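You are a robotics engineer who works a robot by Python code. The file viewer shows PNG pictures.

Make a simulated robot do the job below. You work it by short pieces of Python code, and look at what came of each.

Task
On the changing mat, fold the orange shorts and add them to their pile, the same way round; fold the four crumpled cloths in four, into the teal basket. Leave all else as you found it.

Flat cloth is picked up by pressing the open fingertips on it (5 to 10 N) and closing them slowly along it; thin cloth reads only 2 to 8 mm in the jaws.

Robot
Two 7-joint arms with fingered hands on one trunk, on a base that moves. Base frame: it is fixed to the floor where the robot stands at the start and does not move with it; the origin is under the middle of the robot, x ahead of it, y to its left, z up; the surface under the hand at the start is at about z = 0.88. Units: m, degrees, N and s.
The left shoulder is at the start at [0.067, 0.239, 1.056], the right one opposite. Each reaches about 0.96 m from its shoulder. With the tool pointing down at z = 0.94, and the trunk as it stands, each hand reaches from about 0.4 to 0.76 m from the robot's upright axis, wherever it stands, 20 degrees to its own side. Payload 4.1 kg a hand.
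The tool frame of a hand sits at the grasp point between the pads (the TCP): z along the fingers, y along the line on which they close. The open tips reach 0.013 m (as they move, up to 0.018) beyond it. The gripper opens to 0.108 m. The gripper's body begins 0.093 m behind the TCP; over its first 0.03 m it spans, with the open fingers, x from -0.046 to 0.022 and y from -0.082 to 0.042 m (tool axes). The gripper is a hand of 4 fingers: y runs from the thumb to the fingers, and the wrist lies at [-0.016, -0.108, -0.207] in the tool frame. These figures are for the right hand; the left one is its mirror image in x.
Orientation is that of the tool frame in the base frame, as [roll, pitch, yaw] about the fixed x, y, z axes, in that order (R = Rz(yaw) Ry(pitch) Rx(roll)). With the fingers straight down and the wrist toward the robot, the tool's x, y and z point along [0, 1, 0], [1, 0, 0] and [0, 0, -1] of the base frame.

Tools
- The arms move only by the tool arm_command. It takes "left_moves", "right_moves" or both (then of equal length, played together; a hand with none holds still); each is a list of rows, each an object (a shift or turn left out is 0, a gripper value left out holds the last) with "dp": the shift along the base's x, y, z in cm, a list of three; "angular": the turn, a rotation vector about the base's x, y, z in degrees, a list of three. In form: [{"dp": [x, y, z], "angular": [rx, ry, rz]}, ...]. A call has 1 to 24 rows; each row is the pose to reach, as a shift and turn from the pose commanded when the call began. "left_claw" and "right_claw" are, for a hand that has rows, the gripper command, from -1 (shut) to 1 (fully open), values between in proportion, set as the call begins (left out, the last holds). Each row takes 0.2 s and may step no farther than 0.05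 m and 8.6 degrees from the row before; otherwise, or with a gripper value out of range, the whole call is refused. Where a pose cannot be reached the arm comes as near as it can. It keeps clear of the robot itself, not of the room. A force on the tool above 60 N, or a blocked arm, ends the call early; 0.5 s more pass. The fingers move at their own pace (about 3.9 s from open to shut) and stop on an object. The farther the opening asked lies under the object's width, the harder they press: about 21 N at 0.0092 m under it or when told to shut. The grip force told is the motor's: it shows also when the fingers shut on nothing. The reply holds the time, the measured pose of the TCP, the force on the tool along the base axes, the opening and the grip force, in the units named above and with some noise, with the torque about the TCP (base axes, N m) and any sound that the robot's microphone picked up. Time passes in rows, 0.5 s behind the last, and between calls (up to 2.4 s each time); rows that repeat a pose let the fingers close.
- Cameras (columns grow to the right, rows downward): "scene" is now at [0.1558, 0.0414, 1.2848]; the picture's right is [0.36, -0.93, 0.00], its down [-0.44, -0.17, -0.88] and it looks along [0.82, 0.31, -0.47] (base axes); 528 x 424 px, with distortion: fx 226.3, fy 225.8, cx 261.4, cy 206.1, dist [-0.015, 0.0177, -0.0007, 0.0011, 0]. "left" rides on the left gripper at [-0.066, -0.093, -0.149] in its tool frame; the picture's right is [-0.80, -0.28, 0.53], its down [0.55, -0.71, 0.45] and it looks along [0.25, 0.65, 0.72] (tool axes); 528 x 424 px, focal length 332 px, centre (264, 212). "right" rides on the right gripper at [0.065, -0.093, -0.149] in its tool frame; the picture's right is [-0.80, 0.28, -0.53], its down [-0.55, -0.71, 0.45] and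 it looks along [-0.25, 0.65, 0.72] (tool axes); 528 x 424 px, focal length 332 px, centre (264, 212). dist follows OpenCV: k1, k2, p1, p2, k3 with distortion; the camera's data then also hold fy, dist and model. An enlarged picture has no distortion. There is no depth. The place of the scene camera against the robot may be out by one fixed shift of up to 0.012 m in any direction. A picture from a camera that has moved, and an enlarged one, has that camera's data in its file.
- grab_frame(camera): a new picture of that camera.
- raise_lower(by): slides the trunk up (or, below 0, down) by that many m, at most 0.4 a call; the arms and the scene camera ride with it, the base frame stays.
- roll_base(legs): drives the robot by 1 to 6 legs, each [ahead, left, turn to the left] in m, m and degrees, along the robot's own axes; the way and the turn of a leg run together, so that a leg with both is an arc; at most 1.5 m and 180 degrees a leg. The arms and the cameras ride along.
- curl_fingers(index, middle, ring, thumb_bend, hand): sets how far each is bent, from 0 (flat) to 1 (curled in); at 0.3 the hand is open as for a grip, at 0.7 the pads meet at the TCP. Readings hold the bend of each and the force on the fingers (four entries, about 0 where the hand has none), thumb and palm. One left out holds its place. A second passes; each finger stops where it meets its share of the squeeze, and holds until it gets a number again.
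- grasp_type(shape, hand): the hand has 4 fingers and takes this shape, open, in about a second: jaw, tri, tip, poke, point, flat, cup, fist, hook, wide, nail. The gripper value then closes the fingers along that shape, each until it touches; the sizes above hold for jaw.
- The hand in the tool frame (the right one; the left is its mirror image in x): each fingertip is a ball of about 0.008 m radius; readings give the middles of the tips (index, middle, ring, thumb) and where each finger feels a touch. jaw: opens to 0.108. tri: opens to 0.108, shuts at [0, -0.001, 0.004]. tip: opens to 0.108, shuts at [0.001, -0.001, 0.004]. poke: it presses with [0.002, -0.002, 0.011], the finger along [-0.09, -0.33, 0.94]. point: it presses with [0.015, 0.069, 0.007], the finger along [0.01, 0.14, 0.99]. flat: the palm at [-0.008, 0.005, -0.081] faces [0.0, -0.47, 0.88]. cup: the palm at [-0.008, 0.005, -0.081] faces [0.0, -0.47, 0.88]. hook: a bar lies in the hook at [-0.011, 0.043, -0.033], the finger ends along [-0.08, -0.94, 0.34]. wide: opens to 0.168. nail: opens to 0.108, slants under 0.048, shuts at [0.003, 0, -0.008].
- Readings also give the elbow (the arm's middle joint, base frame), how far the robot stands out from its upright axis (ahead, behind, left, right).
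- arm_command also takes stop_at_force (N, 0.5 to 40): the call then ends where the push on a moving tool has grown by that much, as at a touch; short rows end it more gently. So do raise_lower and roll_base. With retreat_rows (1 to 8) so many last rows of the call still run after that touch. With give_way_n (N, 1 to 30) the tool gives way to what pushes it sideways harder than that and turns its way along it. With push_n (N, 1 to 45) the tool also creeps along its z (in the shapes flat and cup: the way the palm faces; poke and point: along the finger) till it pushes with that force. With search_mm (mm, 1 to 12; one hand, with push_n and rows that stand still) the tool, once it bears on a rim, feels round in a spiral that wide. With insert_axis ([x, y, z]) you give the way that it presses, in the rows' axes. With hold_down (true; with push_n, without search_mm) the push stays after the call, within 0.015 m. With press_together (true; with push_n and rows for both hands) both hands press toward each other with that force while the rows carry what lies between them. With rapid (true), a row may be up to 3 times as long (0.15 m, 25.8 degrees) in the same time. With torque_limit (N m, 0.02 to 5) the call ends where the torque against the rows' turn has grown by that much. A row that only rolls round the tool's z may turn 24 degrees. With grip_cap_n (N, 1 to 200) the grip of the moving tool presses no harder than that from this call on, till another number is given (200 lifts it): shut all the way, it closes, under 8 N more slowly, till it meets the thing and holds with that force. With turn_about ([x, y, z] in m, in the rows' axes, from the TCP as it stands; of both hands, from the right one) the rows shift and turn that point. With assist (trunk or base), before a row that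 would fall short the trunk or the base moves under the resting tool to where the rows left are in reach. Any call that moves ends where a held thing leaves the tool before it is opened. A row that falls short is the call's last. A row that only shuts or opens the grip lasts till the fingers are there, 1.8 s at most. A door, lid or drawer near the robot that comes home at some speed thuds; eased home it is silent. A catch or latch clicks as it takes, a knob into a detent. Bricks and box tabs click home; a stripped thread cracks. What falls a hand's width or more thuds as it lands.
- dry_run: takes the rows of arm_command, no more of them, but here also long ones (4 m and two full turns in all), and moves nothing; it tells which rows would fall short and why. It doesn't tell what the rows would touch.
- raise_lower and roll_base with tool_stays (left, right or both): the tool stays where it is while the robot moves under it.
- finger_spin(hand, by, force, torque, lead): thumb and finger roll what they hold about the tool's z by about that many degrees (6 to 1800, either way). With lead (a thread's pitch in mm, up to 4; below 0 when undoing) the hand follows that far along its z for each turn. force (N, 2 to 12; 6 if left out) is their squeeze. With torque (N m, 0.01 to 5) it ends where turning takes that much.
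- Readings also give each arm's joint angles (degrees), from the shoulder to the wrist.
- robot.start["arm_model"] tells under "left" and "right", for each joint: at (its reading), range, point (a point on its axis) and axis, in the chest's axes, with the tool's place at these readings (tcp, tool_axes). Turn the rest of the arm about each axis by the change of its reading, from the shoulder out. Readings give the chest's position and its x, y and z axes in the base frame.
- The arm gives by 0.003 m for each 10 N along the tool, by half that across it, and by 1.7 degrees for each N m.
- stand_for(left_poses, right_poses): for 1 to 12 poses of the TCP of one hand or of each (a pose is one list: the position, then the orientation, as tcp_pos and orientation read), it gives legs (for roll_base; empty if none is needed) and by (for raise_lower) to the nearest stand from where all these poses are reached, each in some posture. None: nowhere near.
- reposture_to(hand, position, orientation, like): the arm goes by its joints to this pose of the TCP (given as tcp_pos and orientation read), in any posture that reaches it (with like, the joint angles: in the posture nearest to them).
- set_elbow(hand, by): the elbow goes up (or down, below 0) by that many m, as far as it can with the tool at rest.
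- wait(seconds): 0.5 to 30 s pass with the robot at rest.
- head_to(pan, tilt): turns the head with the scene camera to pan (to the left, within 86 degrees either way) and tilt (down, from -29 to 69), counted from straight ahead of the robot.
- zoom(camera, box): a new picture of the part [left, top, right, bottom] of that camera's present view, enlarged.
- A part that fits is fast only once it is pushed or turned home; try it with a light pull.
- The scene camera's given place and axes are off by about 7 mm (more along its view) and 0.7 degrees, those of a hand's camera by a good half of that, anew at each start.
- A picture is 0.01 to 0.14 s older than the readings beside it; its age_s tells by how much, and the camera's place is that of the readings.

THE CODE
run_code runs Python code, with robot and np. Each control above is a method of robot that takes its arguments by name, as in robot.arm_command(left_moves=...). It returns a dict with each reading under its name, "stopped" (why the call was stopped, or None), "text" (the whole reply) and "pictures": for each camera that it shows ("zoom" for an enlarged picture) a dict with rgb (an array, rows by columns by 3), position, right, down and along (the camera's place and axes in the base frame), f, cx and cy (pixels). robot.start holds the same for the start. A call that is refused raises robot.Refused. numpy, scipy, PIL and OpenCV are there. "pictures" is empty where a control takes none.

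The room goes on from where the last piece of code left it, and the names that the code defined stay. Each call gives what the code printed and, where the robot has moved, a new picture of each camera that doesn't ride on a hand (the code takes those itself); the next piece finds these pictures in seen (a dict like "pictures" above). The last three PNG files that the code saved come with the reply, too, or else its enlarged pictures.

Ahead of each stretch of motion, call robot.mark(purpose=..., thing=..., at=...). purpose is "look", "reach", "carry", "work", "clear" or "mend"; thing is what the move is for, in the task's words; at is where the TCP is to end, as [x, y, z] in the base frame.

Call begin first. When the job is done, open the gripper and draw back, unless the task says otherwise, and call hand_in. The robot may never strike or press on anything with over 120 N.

Request:
begin()

```text
The code runs in /workdir/runs/start0.
t: 0.0
left_tcp_pos: [0.4329, 0.5181, 1.0439]
left_orientation: [-179.9, 0.0, 90.1]
left_ft_force: [0.0, 0.0, 0.0]
left_wrist_torque: [0.0, 0.0, 0.0]
left_width: 0.1076
left_finger_force: 0.0
left_shape: jaw
left_bend: [0.3, 0.3, 0.3, 0.3]
left_finger forces: [0.0, 0.1, 0.0, 0.0, 0.0, 0.0]
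left_fingertips: [[-0.009, 0.06, 0.004], [0.0095, 0.0619, 0.0045], [0.0281, 0.0624, -0.0003], [0.0074, -0.0613, 0.0023]]
left_joint angles: [-7.1, 83.4, 46.9, 128.0, 89.0, -94.4, 31.7]
left_elbow: [0.072, 0.623, 1.034]
right_tcp_pos: [0.562, 0.0151, 1.137]
right_orientation: [-179.9, 0.1, 90.0]
right_ft_force: [0.0, 0.0, 0.0]
right_wrist_torque: [0.0, 0.0, 0.0]
right_width: 0.1079
right_finger_force: 0.1
right_shape: jaw
right_bend: [0.3, 0.3, 0.3, 0.3]
right_finger forces: [0.1, 0.0, 0.0, 0.0, 0.0, 0.0]
right_fingertips: [[0.0088, 0.0609, 0.0042], [-0.0099, 0.062, 0.0042], [-0.0279, 0.0618, -0.0004], [-0.008, -0.0609, 0.0023]]
right_joint angles: [107.9, 43.2, -60.2, 114.5, 82.6, -102.2, 92.7]
right_elbow: [0.425, -0.331, 1.244]
trunk travel left (down, up): [-0.563, 0.377]
robot x, y, heading: [0.0013, -0.0007, -0.2]
stands out: [0.64, 0.29, 0.7, 0.39]
chest position: [0.0032, 0.002, 1.0558]
chest axes: [[1.0, 0.0, -0.003], [0.0, 1.0, -0.0019], [0.003, 0.0019, 1.0]]
head pan, tilt: [20.9, 28.0]
at 0 s; pictures: scene
```

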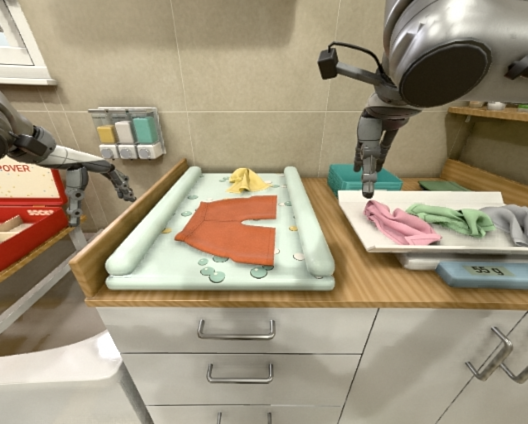

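```python
from PIL import Image
import numpy as np, cv2
print(robot.start.keys())
p=robot.start['pictures']['scene']
print({k:v for k,v in p.items() if k!='rgb'})
def save(pic,name,s=2):
    im=Image.fromarray(pic['rgb']); im=im.resize((im.width*s,im.height*s),Image.LANCZOS); im.save(name)
save(robot.grab_frame(camera='scene')['pictures']['scene'],'a.png')
save(robot.grab_frame(camera='left')['pictures']['left'],'b.png')
save(robot.grab_frame(camera='right')['pictures']['right'],'c.png')
print(robot.start['arm_model'])
```

```text
dict_keys(['stopped', 'text', 't', 'left_tcp_pos', 'left_orientation', 'left_ft_force', 'left_wrist_torque', 'left_width', 'left_finger_force', 'left_shape', 'left_bend', 'left_finger forces', 'left_fingertips', 'left_joint angles', 'left_elbow', 'right_tcp_pos', 'right_orientation', 'right_ft_force', 'right_wrist_torque', 'right_width', 'right_finger_force', 'right_shape', 'right_bend', 'right_finger forces', 'right_fingertips', 'right_joint angles', 'right_elbow', 'trunk travel left (down, up)', 'robot x, y, heading', 'stands out', 'chest position', 'chest axes', 'head pan, tilt', 'pictures', 'arm_model'])
{'position': array([0.1558, 0.0414, 1.2848]), 'right': array([ 3.568e-01, -9.342e-01,  7.000e-04]), 'down': array([-0.4413, -0.1692, -0.8812]), 'along': array([ 0.8234,  0.3141, -0.4727]), 'f': 226.3, 'cx': 261.4, 'cy': 206.1, 'fy': 225.8, 'dist': array([-0.015 ,  0.0177, -0.0007,  0.0011,  0.    ]), 'model': 'radial', 'age_s': 0.027}
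{'left': {'at': [-7.13, 83.45, 46.9, 128.02, 89.02, -94.43, 31.74], 'range': [[-66.0, 170.0], [-23.0, 147.0], [-147.0, 147.0], [2.0, 144.0], [-164.0, 164.0], [-115.0, 115.0], [-172.0, 172.0]], 'point': [[0.0668, 0.1636, 0.0008], [0.0641, 0.2372, 0.0011], [0.0584, 0.3512, -0.0114], [0.069, 0.6207, -0.0205], [0.1489, 0.5919, 0.0498], [0.3172, 0.5293, 0.1994], [0.3505, 0.5295, 0.1557]], 'axis': [[0.0009, -0.9548, -0.2974], [0.9926, 0.0369, -0.1155], [0.0496, -0.9928, 0.1094], [0.6492, -0.0511, -0.7589], [-0.6285, 0.5259, -0.5731], [-0.4172, -0.8498, -0.3222], [-0.6059, -0.0041, 0.7955]], 'slides': [False, False, False, False, False, False, False], 'tcp': [0.4265, 0.5141, -0.007], 'tool_axes': [[-0.0015, 1.0, 0.004], [1.0, 0.0015, 0.0052], [0.0052, 0.0041, -1.0]]}, 'right': {'at': [107.88, 43.2, -60.15, 114.46, 82.58, -102.16, 92.7], 'range': [[-66.0, 170.0], [-23.0, 147.0], [-147.0, 147.0], [2.0, 144.0], [-164.0, 164.0], [-115.0, 115.0], [-172.0, 172.0]], 'point': [[0.0668, -0.1677, 0.0002], [0.0874, -0.2329, 0.0273], [0.1855, -0.2718, 0.0727], [0.421, -0.3334, 0.1892], [0.4309, -0.228, 0.2199], [0.4459, -0.006, 0.2913], [0.4792, -0.0058, 0.2476]], 'axis': [[-0.0009, -0.9559, 0.2937], [0.3098, -0.2795, -0.9088], [0.8541, -0.3382, 0.3951], [-0.4766, -0.2048, 0.8549], [-0.1641, 0.9761, 0.1424], [0.7949, 0.0454, 0.6051], [0.6056, 0.002, -0.7958]], 'slides': [False, False, False, False, False, False, False], 'tcp': [0.5551, 0.0108, 0.0849], 'tool_axes': [[0.0001, 1.0, 0.0026], [1.0, -0.0001, 0.0048], [0.0048, 0.0026, -1.0]]}}
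at 0 s; pictures: a.png, b.png, c.png
```

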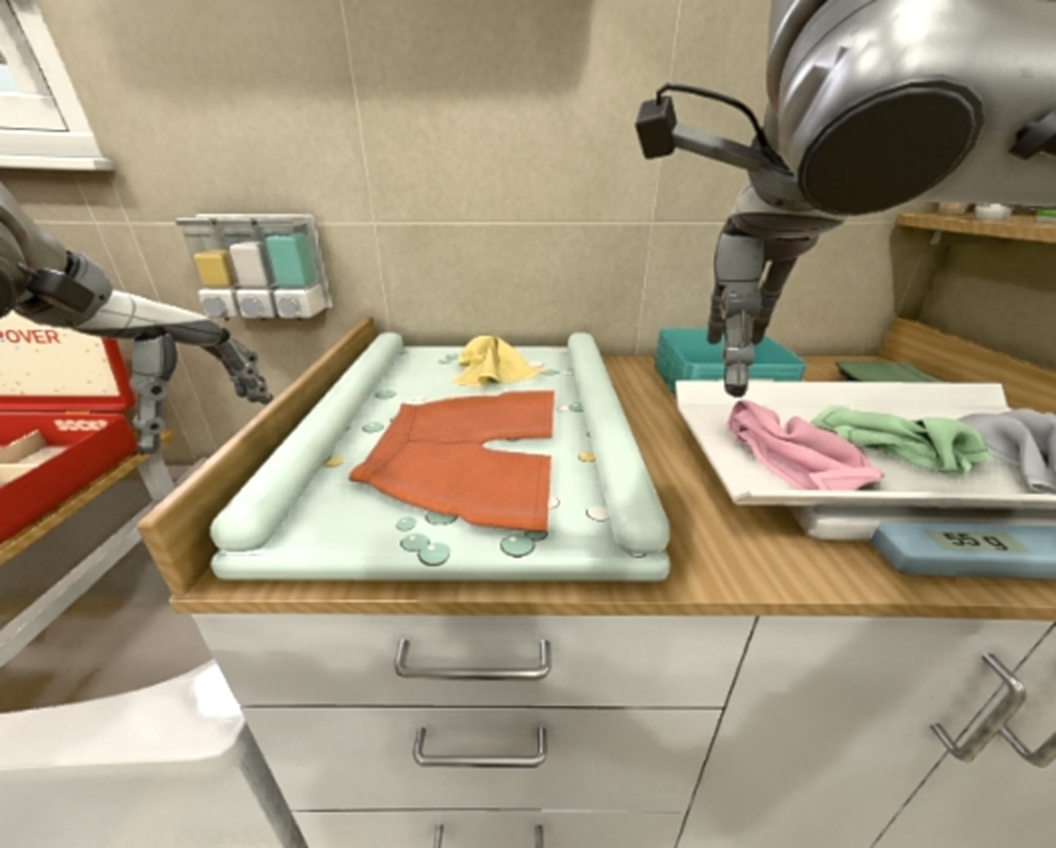

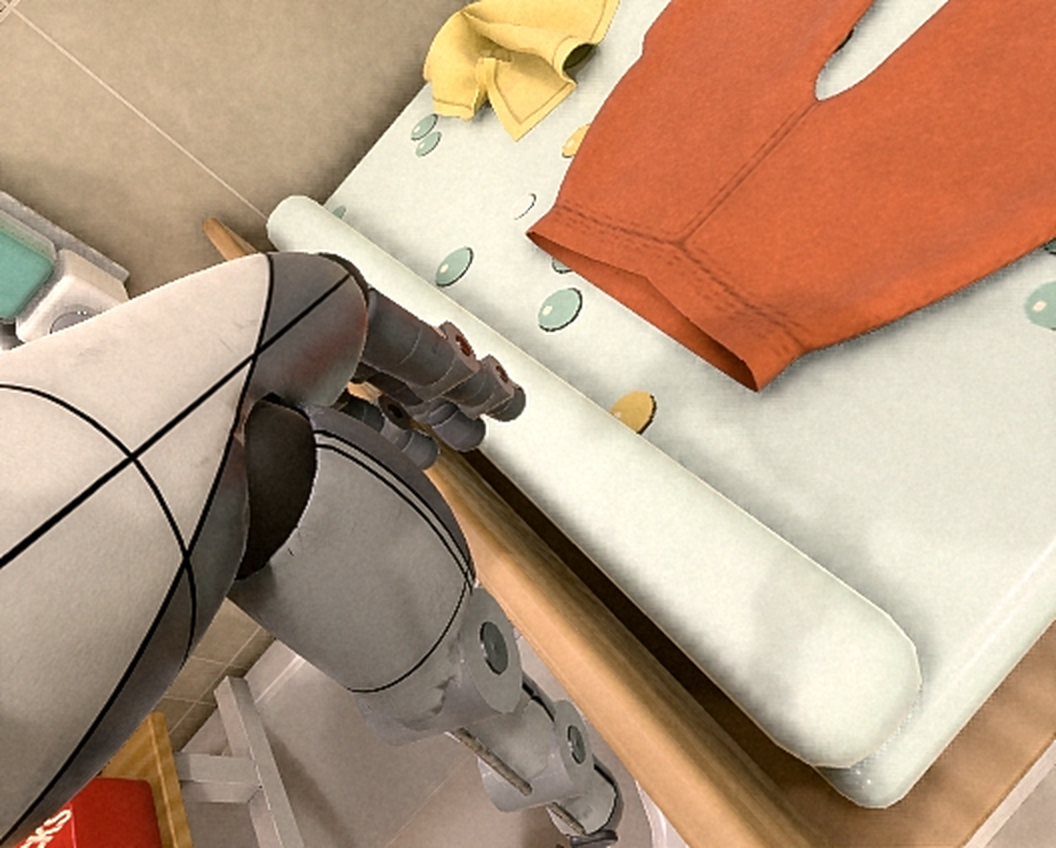

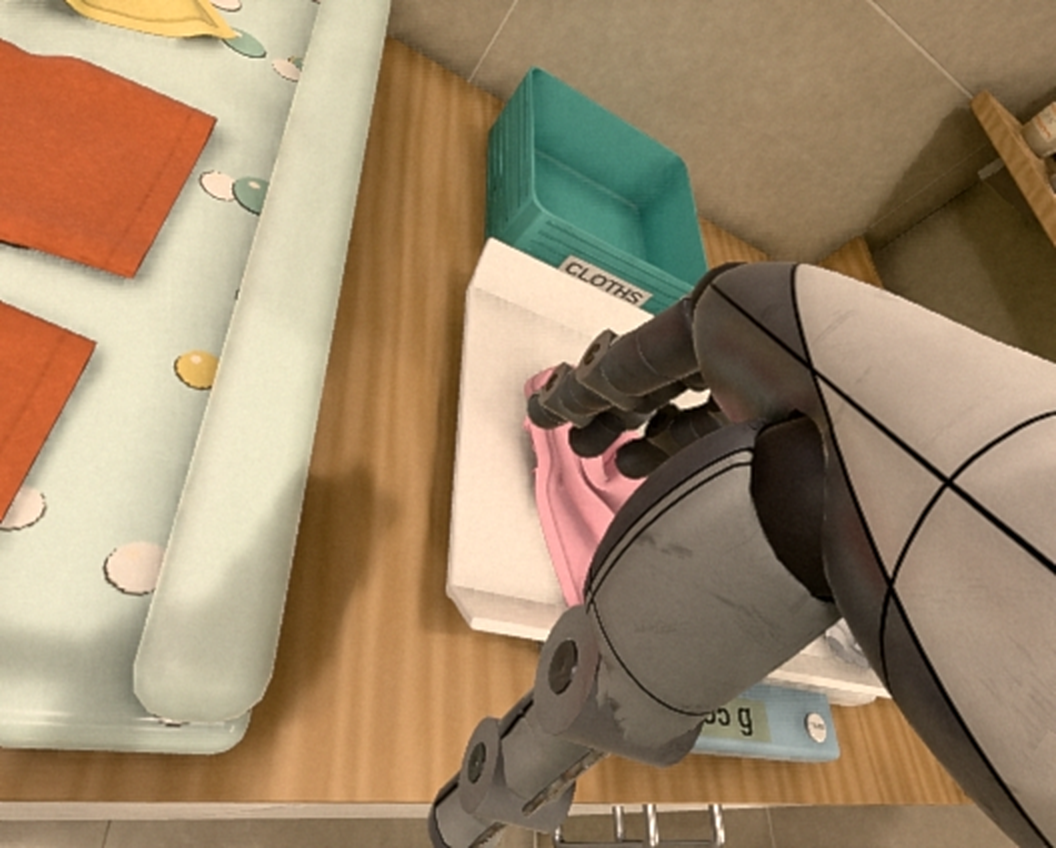

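```python
P0=robot.grab_frame(camera='scene')['pictures']['scene']
L0=robot.grab_frame(camera='left')['pictures']['left']
R0=robot.grab_frame(camera='right')['pictures']['right']
Z0=robot.zoom(camera='scene',box=[150,150,330,294])['pictures']['zoom']
save(Z0,'a.png')
robot.mark(purpose='look',thing='pile of shorts and the cloths',at=[0.562,0.015,1.137])
r=robot.head_to(pan=-20,tilt=28)
P1=robot.grab_frame(camera='scene')['pictures']['scene']
save(P1,'b.png')
print(r['text'])
```

```text
t: 1.5
left_tcp_pos: [0.4329, 0.5183, 1.0434]
left_orientation: [-179.9, 0.0, 90.1]
left_ft_force: [0.3, 0.4, 0.6]
left_wrist_torque: [0.03, 0.1, 0.0]
left_width: 0.1076
left_finger_force: 0.1
left_shape: jaw
left_bend: [0.3, 0.3, 0.3, 0.3]
left_finger forces: [0.0, 0.0, 0.0, 0.0, 0.0, 0.0]
left_fingertips: [[-0.009, 0.06, 0.004], [0.0095, 0.0619, 0.0045], [0.0281, 0.0624, -0.0003], [0.0074, -0.0613, 0.0023]]
left_joint angles: [-7.1, 83.4, 46.9, 128.0, 89.0, -94.4, 31.7]
left_elbow: [0.072, 0.623, 1.034]
right_tcp_pos: [0.5617, 0.0147, 1.1371]
right_orientation: [-179.9, 0.1, 90.0]
right_ft_force: [0.0, -0.1, 0.0]
right_wrist_torque: [0.11, -0.1, -0.01]
right_width: 0.1079
right_finger_force: 0.1
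right_shape: jaw
right_bend: [0.3, 0.3, 0.3, 0.3]
right_finger forces: [0.1, 0.0, 0.0, 0.0, 0.0, 0.0]
right_fingertips: [[0.0088, 0.0609, 0.0042], [-0.0099, 0.062, 0.0042], [-0.0279, 0.0618, -0.0004], [-0.008, -0.0609, 0.0023]]
right_joint angles: [107.9, 43.2, -60.1, 114.5, 82.7, -102.2, 92.7]
right_elbow: [0.425, -0.331, 1.244]
trunk travel left (down, up): [-0.563, 0.377]
robot x, y, heading: [0.0013, -0.0007, -0.2]
stands out: [0.64, 0.29, 0.7, 0.39]
chest position: [0.0032, 0.002, 1.0558]
chest axes: [[1.0, 0.0, -0.003], [0.0, 1.0, -0.0019], [0.003, 0.0019, 1.0]]
head pan, tilt: [-20.1, 28.0]
at 1 s; pictures: scene, a.png, b.png
```

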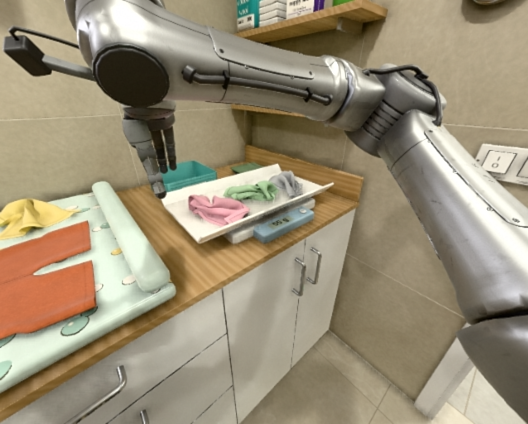

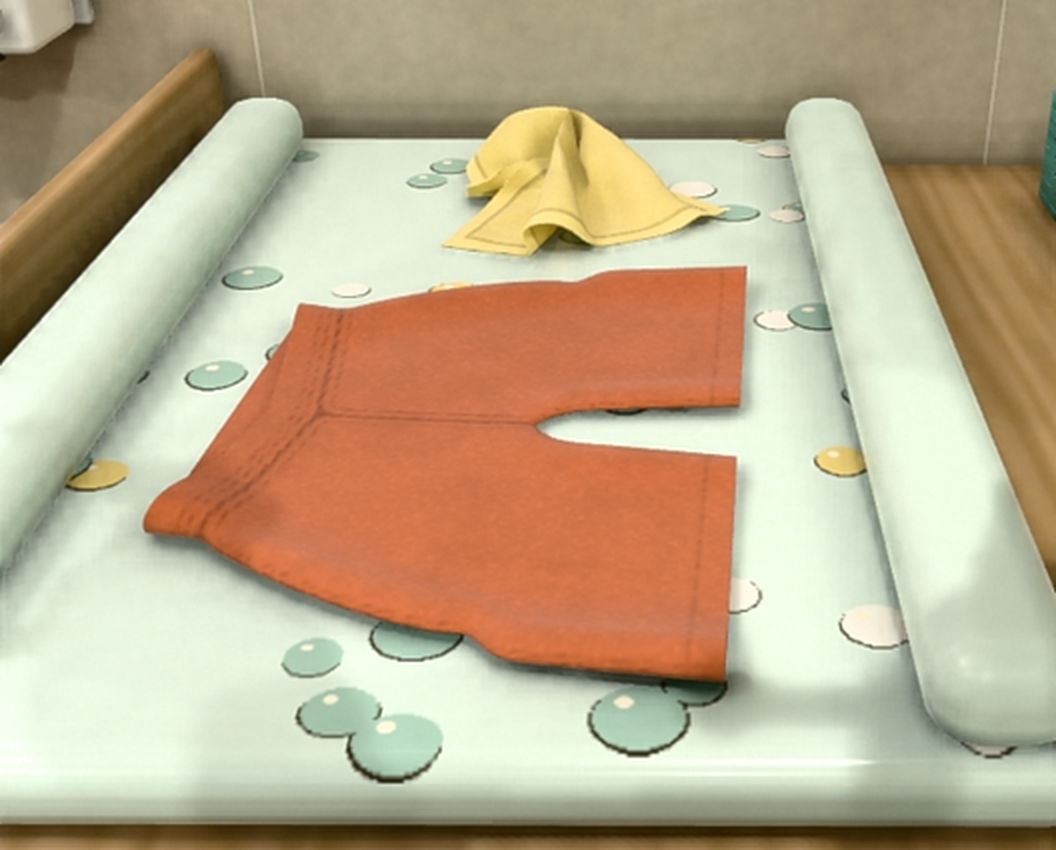

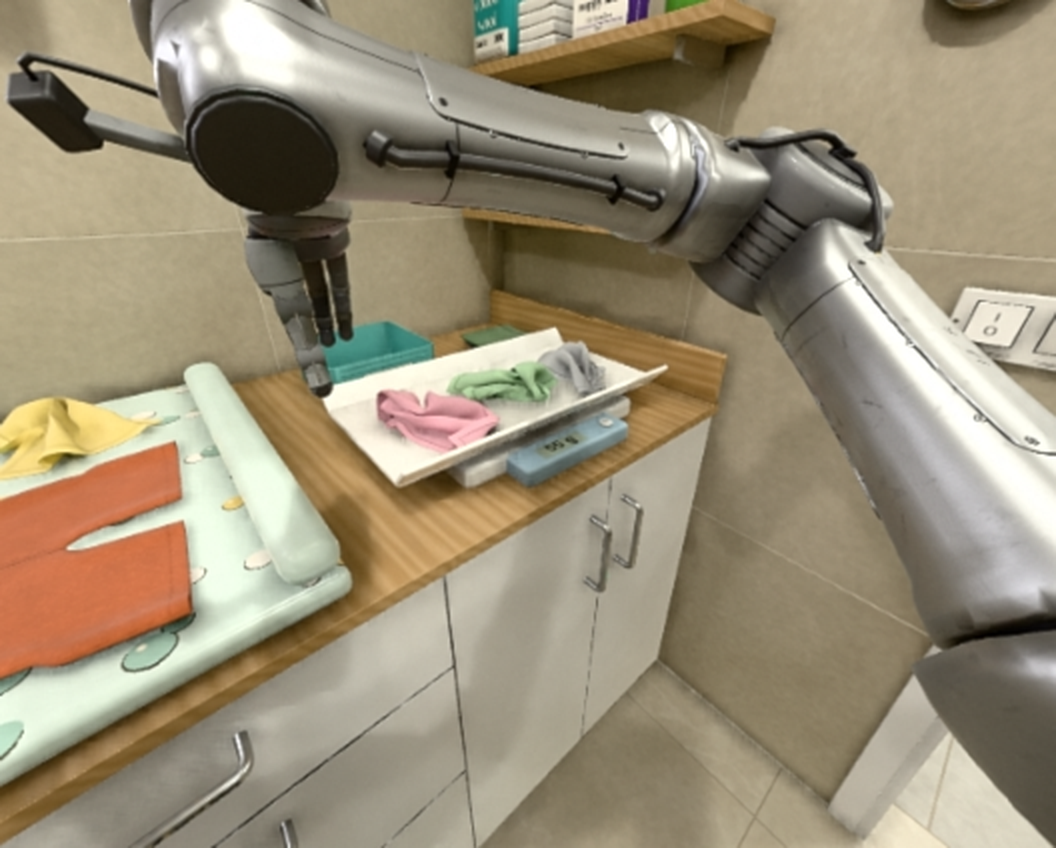

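```python
Z1=robot.zoom(camera='scene',box=[150,130,350,290])['pictures']['zoom']
save(Z1,'a.png')
Z2=robot.zoom(camera='scene',box=[210,135,298,205])['pictures']['zoom']
save(Z2,'b.png')
print({k:v for k,v in Z2.items() if k!='rgb'})
print({k:v for k,v in P1.items() if k!='rgb'})
def ray(p,u,v):
    if 'dist' in p and p.get('dist') is not None:
        K=np.array([[p['f'],0,p['cx']],[0,p.get('fy',p['f']),p['cy']],[0,0,1]])
        x,y=cv2.undistortPoints(np.array([[[u,v]]],float),K,np.array(p['dist'],float))[0,0]
    else:
        x=(u-p['cx'])/p['f']; y=(v-p['cy'])/p.get('fy',p['f'])
    d=np.array(p['along'])+x*np.array(p['right'])+y*np.array(p['down'])
    return np.array(p['position']),d/np.linalg.norm(d)
def onz(p,u,v,z):
    o,d=ray(p,u,v); return o+d*(z-o[2])/d[2]
def tri(obs):
    A=np.zeros((3,3));b=np.zeros(3);rs=[]
    for p,u,v in obs:
        o,d=ray(p,u,v);M=np.eye(3)-np.outer(d,d);A+=M;b+=M@o;rs.append((o,M))
    X=np.linalg.solve(A,b)
    return X,[float(np.linalg.norm(M@(X-o))) for o,M in rs]
def proj(p,X):
    X=np.atleast_2d(X)-np.array(p['position'])
    x=X@np.array(p['right']);y=X@np.array(p['down']);z=X@np.array(p['along'])
    x=x/z;y=y/z
    if p.get('dist') is not None:
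        k1,k2,p1,p2,k3=p['dist'];r2=x*x+y*y;g=1+k1*r2+k2*r2**2+k3*r2**3
        x,y=x*g+2*p1*x*y+p2*(r2+2*x*x),y*g+p1*(r2+2*y*y)+2*p2*x*y
    return np.stack([p['f']*x+p['cx'],p.get('fy',p['f'])*y+p['cy']],-1)
np.set_printoptions(precision=4,suppress=True)
# corners
print('hem far outer',tri([(P0,553/2,391/2),(R0,216/2,119/2),(P1,176/2,442/2)]))
print('hem far inner',tri([(P0,552/2,437/2),(R0,133/2,277/2),(P1,182/2,498/2)]))
print('hem near inner',tri([(P0,550/2,456/2),(R0,96/2,343/2),(P1,184/2,521/2)]))
print('waist near',tri([(P0,349/2,478/2),(L0,757/2,390/2)]))
print('waist far',tri([(P0,402/2,404/2),(L0,527/2,234/2)]))
print('crotch',tri([(P0,483/2,445/2),(L0,817/2,98/2)]))
```

```text
{'position': array([ 0.1563, -0.0349,  1.285 ]), 'right': array([-0.3431, -0.9393,  0.0028]), 'down': array([-0.4437,  0.1594, -0.8819]), 'along': array([ 0.8279, -0.3038, -0.4715]), 'f': 1354.6, 'cx': 308.7, 'cy': 429.1, 'age_s': 0.04}
{'position': array([ 0.1563, -0.0349,  1.285 ]), 'right': array([-0.3431, -0.9393,  0.0028]), 'down': array([-0.4437,  0.1594, -0.8819]), 'along': array([ 0.8279, -0.3038, -0.4715]), 'f': 226.3, 'cx': 261.4, 'cy': 206.1, 'fy': 225.8, 'dist': array([-0.015 ,  0.0177, -0.0007,  0.0011,  0.    ]), 'model': 'radial', 'age_s': 0.04}
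hem far outer (array([0.8528, 0.2508, 0.9372]), [0.0012551743420161935, 0.0041616440604515985, 0.003711762779701113])
hem far inner (array([0.7088, 0.2083, 0.9329]), [0.002464893877946158, 0.004314934406309971, 0.0026420821294623194])
hem near inner (array([0.6625, 0.1959, 0.9309]), [0.002009757114986251, 0.004133622200243918, 0.0027221925948725588])
waist near (array([0.528 , 0.4351, 0.9186]), [0.0043044375002871, 0.004304437500286955])
waist far (array([0.7465, 0.4981, 0.9145]), [0.0030336314914159814, 0.0030336314914161644])
crotch (array([0.6839, 0.3094, 0.9084]), [0.0027843794389690855, 0.0027843794389691805])
at 1 s; pictures: a.png, b.png
```

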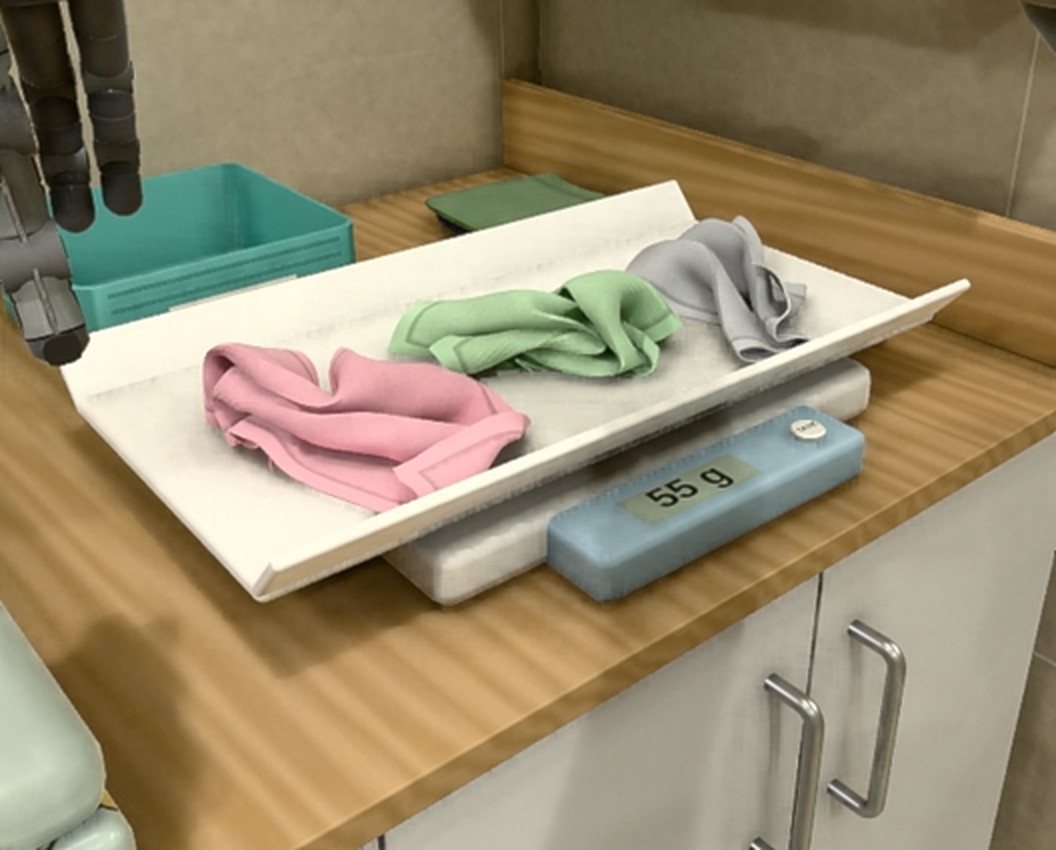

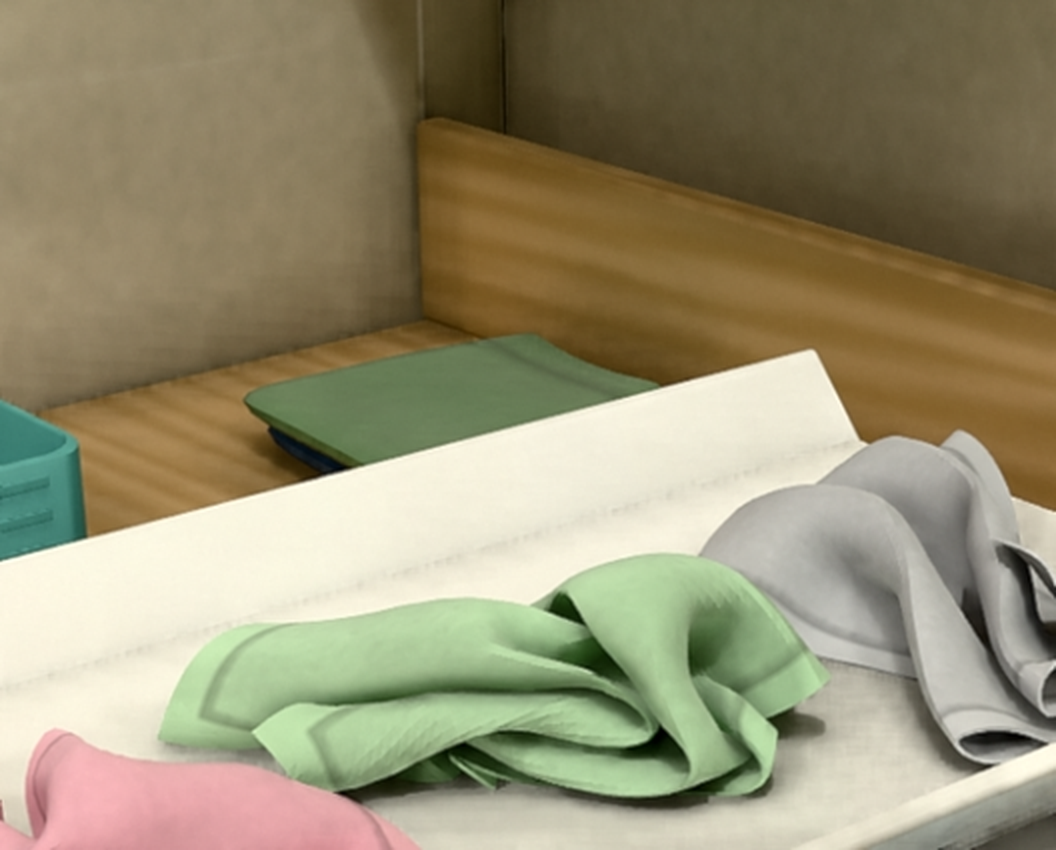

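```python
for u,v in [(172,598),(600,602),(1056,606)]:
    print(onz(P0,u/2,v/2,0.88))
for u,v in [(0,826),(444,566),(713,405),(490,322)]:
    print(onz(P1,u/2,v/2,0.88))
for u,v in [(0,800),(960,803),(392,38),(770,262)]:
    print(onz(R0,u/2,v/2,0.88))
print('basket',tri([(P0,660/2,329/2),(R0,535/2,68/2)]))
print('tray FL',tri([(P0,676/2,381/2),(R0,491/2,238/2)]))
print('tray NL',tri([(P0,736/2,502/2),(R0,470/2,628/2),(P1,398/2,487/2)]))
print('tray FR',tri([(P0,1002/2,383/2),(P1,555/2,328/2)]))
print('pile',tri([(P0,838/2,365/2),(Z2,246,398)]),onz(Z2,246,398,0.91),onz(Z2,530,335,0.91))
print('shelf',tri([(P0,897/2,214/2),(R0,985/2,91/2),(P1,464/2,210/2)]))
```

```text
[0.3314 0.5109 0.88  ]
[0.4907 0.0813 0.88  ]
[ 0.6591 -0.3593  0.88  ]
[0.4205 0.2506 0.88  ]
[ 0.5419 -0.0795  0.88  ]
[ 0.7692 -0.6573  0.88  ]
[ 1.4466 -0.4015  0.88  ]
[0.4754 0.1027 0.88  ]
[ 0.7488 -0.6188  0.88  ]
[1.185  0.2503 0.88  ]
[ 1.374  -0.3138  0.88  ]
basket (array([1.1115, 0.1029, 0.9917]), [0.0029816975039703036, 0.002981697503970244])
tray FL (array([0.8834, 0.0526, 0.9765]), [0.004282707886320999, 0.0042827078863208945])
tray NL (array([ 0.6191, -0.0443,  0.951 ]), [0.0035549272870966783, 0.003394970653732037, 0.002632897957468602])
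tray FR (array([ 1.0529, -0.4392,  0.9774]), [0.0027444206547274108, 0.0027444206547270335])
pile (array([0.1509, 0.0049, 1.288 ]), [0.036753767261769, 0.03675376726176901]) [ 0.8658 -0.2542  0.91  ] [ 0.8908 -0.4635  0.91  ]
shelf (array([ 1.4057, -0.3257,  1.1948]), [0.007621398327268338, 0.008235636463105768, 0.004018488223389825])
at 1 s; pictures: none, as the robot has not moved
```

```python
TH=np.radians(20.7)
EA=np.array([np.cos(TH),np.sin(TH),0]);EB=np.array([-np.sin(TH),np.cos(TH),0]);EZ=np.array([0,0,1.])
RC=np.stack([EA,EB,EZ],1)
def toC(X): return np.asarray(X)@RC
def toB(X): return np.asarray(X)@RC.T
robot.mark(purpose='look',thing='floor beside the changing table',at=[0.562,0.015,1.137])
r=robot.head_to(pan=45,tilt=55)
P2=robot.grab_frame(camera='scene')['pictures']['scene']
save(P2,'a.png')
print(toC(onz(Z2,123,199,0.91)),toC(onz(Z2,265,167,0.91)))
```

```text
[ 1.0857 -0.6991  0.91  ] [ 1.0778 -0.85    0.91  ]
at 3 s; pictures: scene, a.png
```

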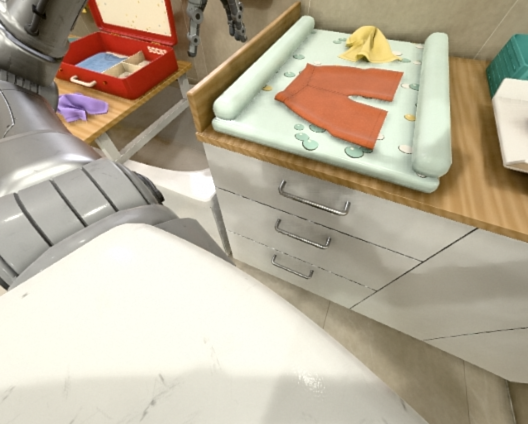

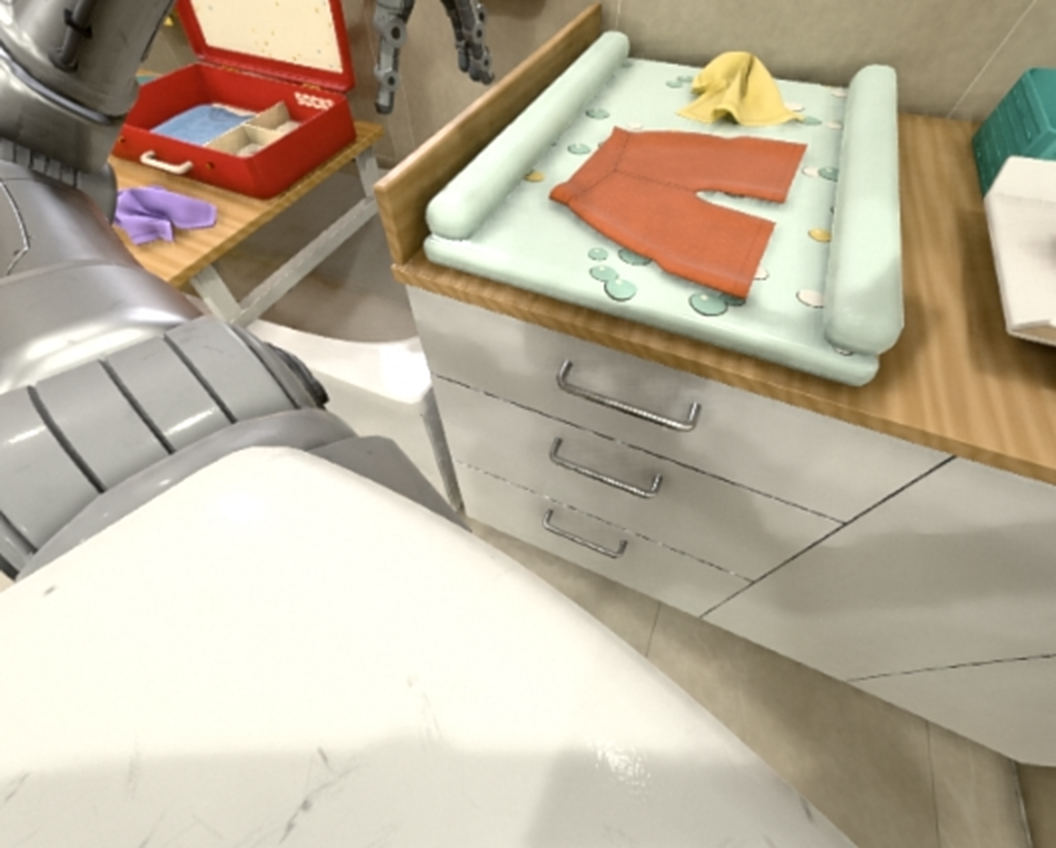

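```python
save(robot.zoom(camera='scene',box=[40,70,128,140])['pictures']['zoom'],'a.png')
save(robot.zoom(camera='scene',box=[20,0,220,160])['pictures']['zoom'],'b.png')
print('bin corner',[toC(x) if i==0 else x for i,x in enumerate(tri([(P0,245/2,722/2),(P2,422/2,403/2)]))])
print('counter corner',[toC(x) if i==0 else x for i,x in enumerate(tri([(P0,172/2,598/2),(P2,392/2,268/2)]))])
for u,v in [(465,520),(700,618),(1020,765)]:
    print(toC(onz(P2,u/2,v/2,0.0)))
```

```text
bin corner [array([0.7934, 0.6869, 0.0409]), [0.0076260481665793405, 0.0076260481665791436]]
counter corner [array([0.4941, 0.3647, 0.8757]), [9.951437940959726e-05, 9.951437940939733e-05]]
[0.5038 0.37   0.    ]
[ 0.5181 -0.2979  0.    ]
[ 0.513  -0.9614  0.    ]
at 3 s; pictures: a.png, b.png
```

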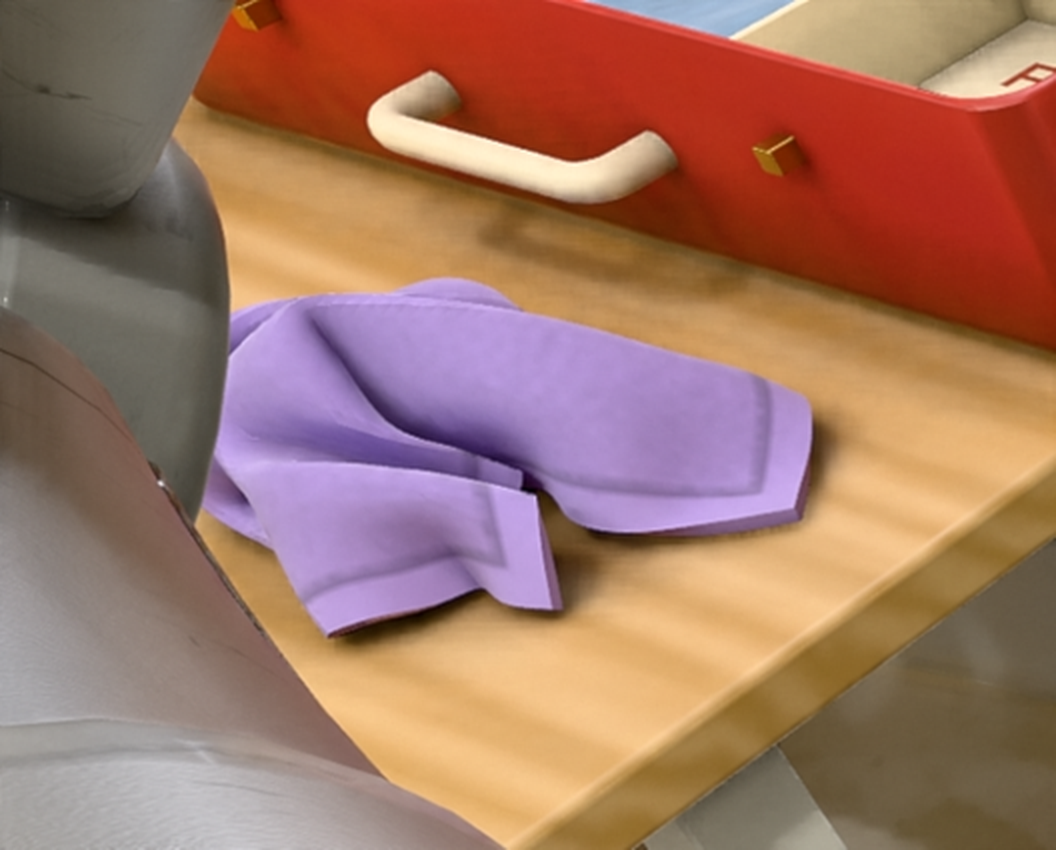

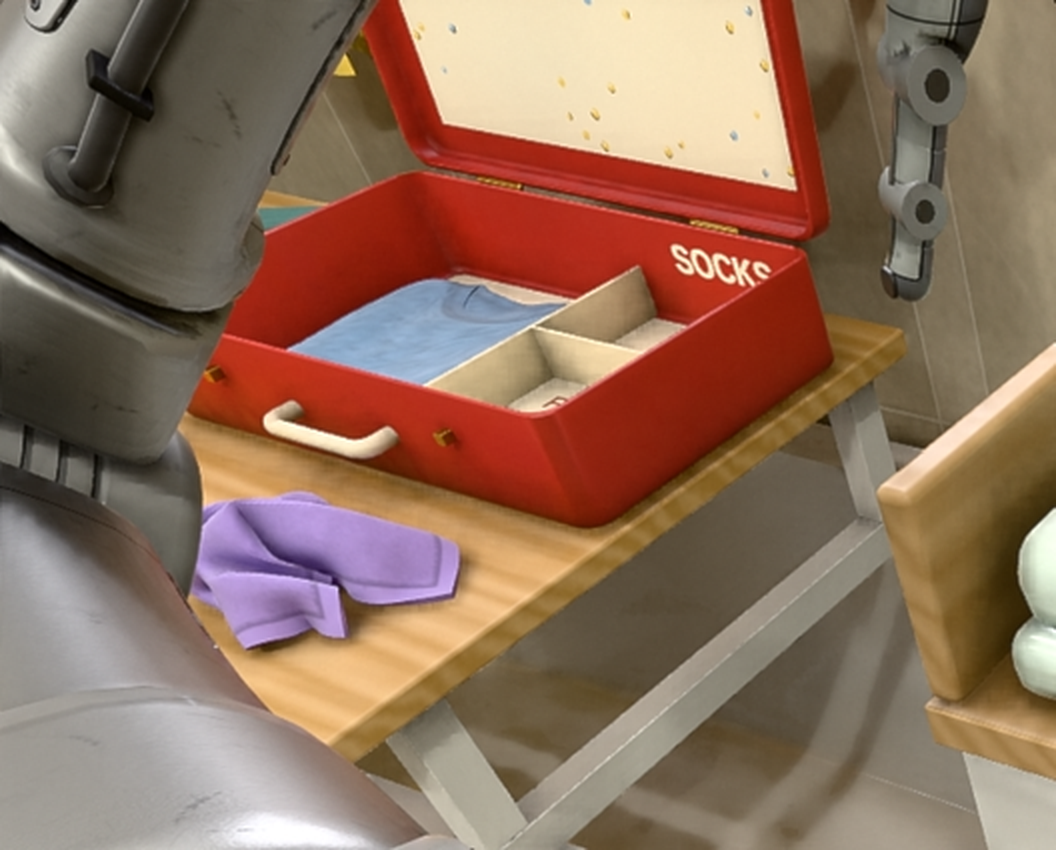

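```python
robot.mark(purpose='look',thing='side table with the red case',at=[0.562,0.015,1.137])
r=robot.head_to(pan=80,tilt=25)
P3=robot.grab_frame(camera='scene')['pictures']['scene']
save(P3,'a.png')
```

```text
at 5 s; pictures: scene, a.png
```

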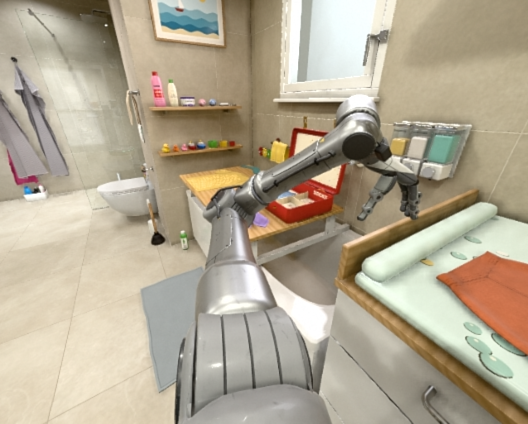

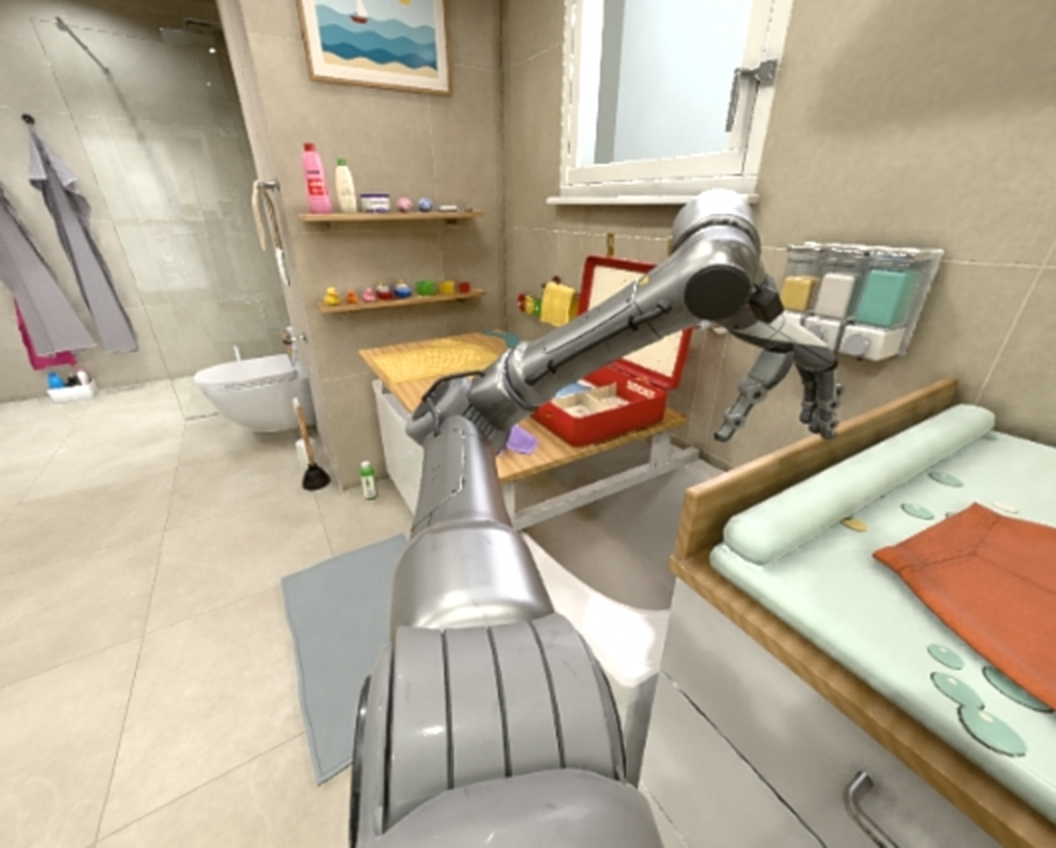

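```python
save(robot.zoom(camera='scene',box=[170,130,320,250])['pictures']['zoom'],'a.png')
save(robot.zoom(camera='scene',box=[176,140,276,220])['pictures']['zoom'],'b.png')
```

```text
at 5 s; pictures: a.png, b.png
```

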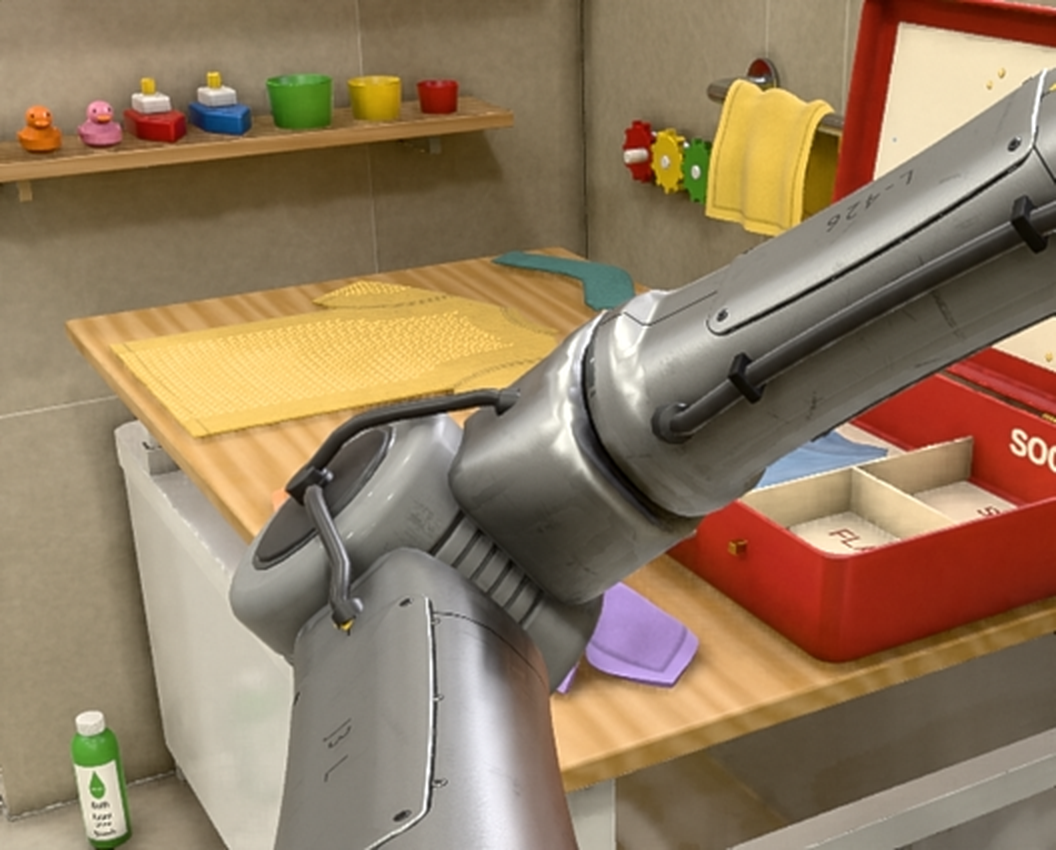

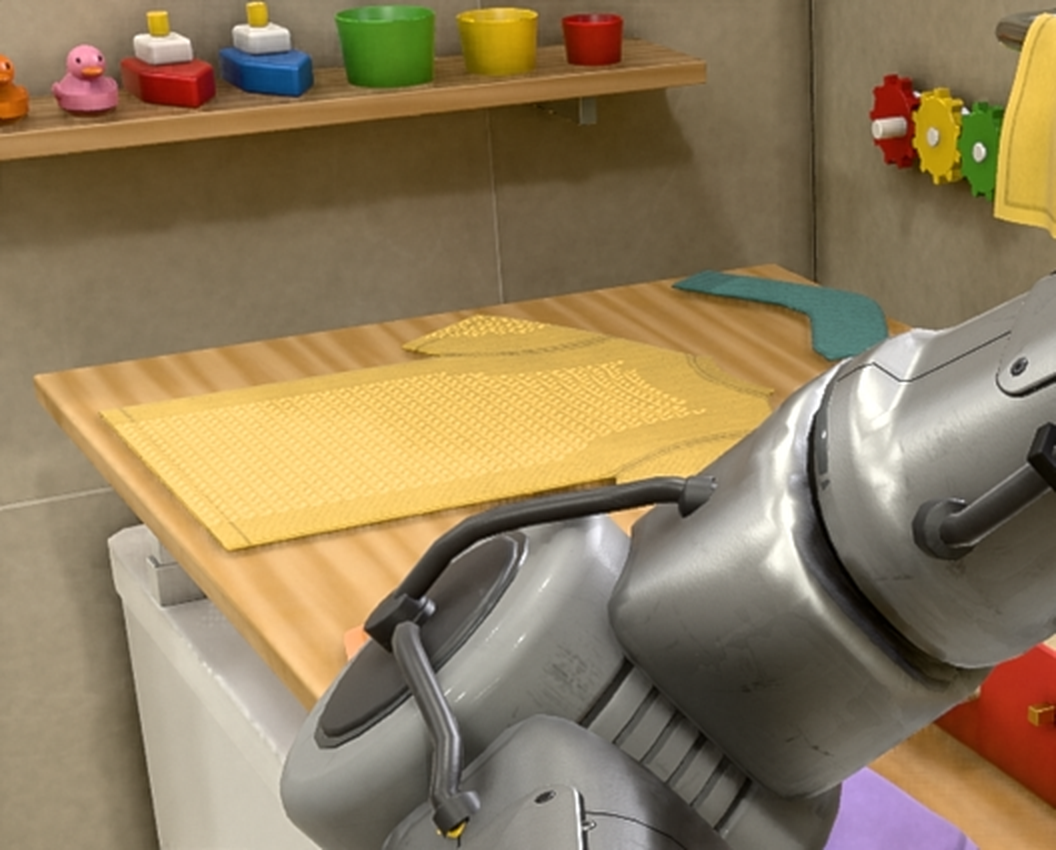

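```python
from PIL import ImageDraw
def ortho(p,z,a0,a1,b0,b1,res=0.001,name=None,grid=0.05,marks=None):
    H=int(round((a1-a0)/res));W=int(round((b1-b0)/res))
    aa=a1-(np.arange(H)+.5)*res;bb=b1-(np.arange(W)+.5)*res
    A,B=np.meshgrid(aa,bb,indexing='ij')
    X=toB(np.stack([A,B,np.full_like(A,z)],-1).reshape(-1,3))
    uv=proj(p,X).reshape(H,W,2).astype(np.float32)
    im=cv2.remap(p['rgb'],uv[...,0],uv[...,1],cv2.INTER_CUBIC)
    raw=im.copy()
    if name:
        I=Image.fromarray(im);d=ImageDraw.Draw(I,'RGBA')
        if grid:
            for a in np.arange(np.ceil(a0/grid-1e-6)*grid,a1,grid):
                y=(a1-a)/res;d.line([(0,y),(W,y)],fill=(0,0,255,50));d.text((2,y-11),'%.2f'%a,fill=(0,0,160,255))
            for b in np.arange(np.ceil(b0/grid-1e-6)*grid,b1,grid):
                x=(b1-b)/res;d.line([(x,0),(x,H)],fill=(0,0,255,50));d.text((x+2,2),'%.2f'%b,fill=(0,0,160,255))
        for m in (marks or []):
            x=(b1-m[1])/res;y=(a1-m[0])/res;d.ellipse([x-3,y-3,x+3,y+3],outline=(255,0,0,255))
        I.save(name)
    return raw
ortho(P2,0.915,0.45,1.25,-0.35,0.45,res=0.0008,name='a.png');
from scipy.spatial.transform import Rotation as Rot
from scipy.optimize import least_squares
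AM=robot.start['arm_model']
def fk(h,q):
    m=AM[h];T=np.eye(4);pts=[]
    for i in range(7):
        ax=np.array(m['axis'][i]);ax/=np.linalg.norm(ax);p=np.array(m['point'][i])
        pts.append(T[:3,:3]@p+T[:3,3])
        R=Rot.from_rotvec(ax*np.radians(q[i]-m['at'][i])).as_matrix()
        Ti=np.eye(4);Ti[:3,:3]=R;Ti[:3,3]=p-R@p;T=T@Ti
    return T[:3,:3]@np.array(m['tcp'])+T[:3,3],T[:3,:3]@np.array(m['tool_axes']).T,np.array(pts)
for h in ['left','right']:
    p,R,pts=fk(h,AM[h]['at']);print(p,R,np.linalg.norm(np.diff(pts,axis=0),axis=1))
import inspect
print([m for m in dir(robot) if not m.startswith('_')])
```

```text
[ 0.4265  0.5141 -0.007 ] [[-0.0015  1.      0.0052]
 [ 1.      0.0015  0.0041]
 [ 0.004   0.0052 -1.    ]] [0.0737 0.1148 0.2699 0.1103 0.2337 0.0549]
[0.5551 0.0108 0.0849] [[ 0.0001  1.      0.0048]
 [ 1.     -0.0001  0.0026]
 [ 0.0026  0.0048 -1.    ]] [0.0736 0.1149 0.2699 0.1102 0.2337 0.0549]
['Refused', 'start']
at 5 s; pictures: a.png
```

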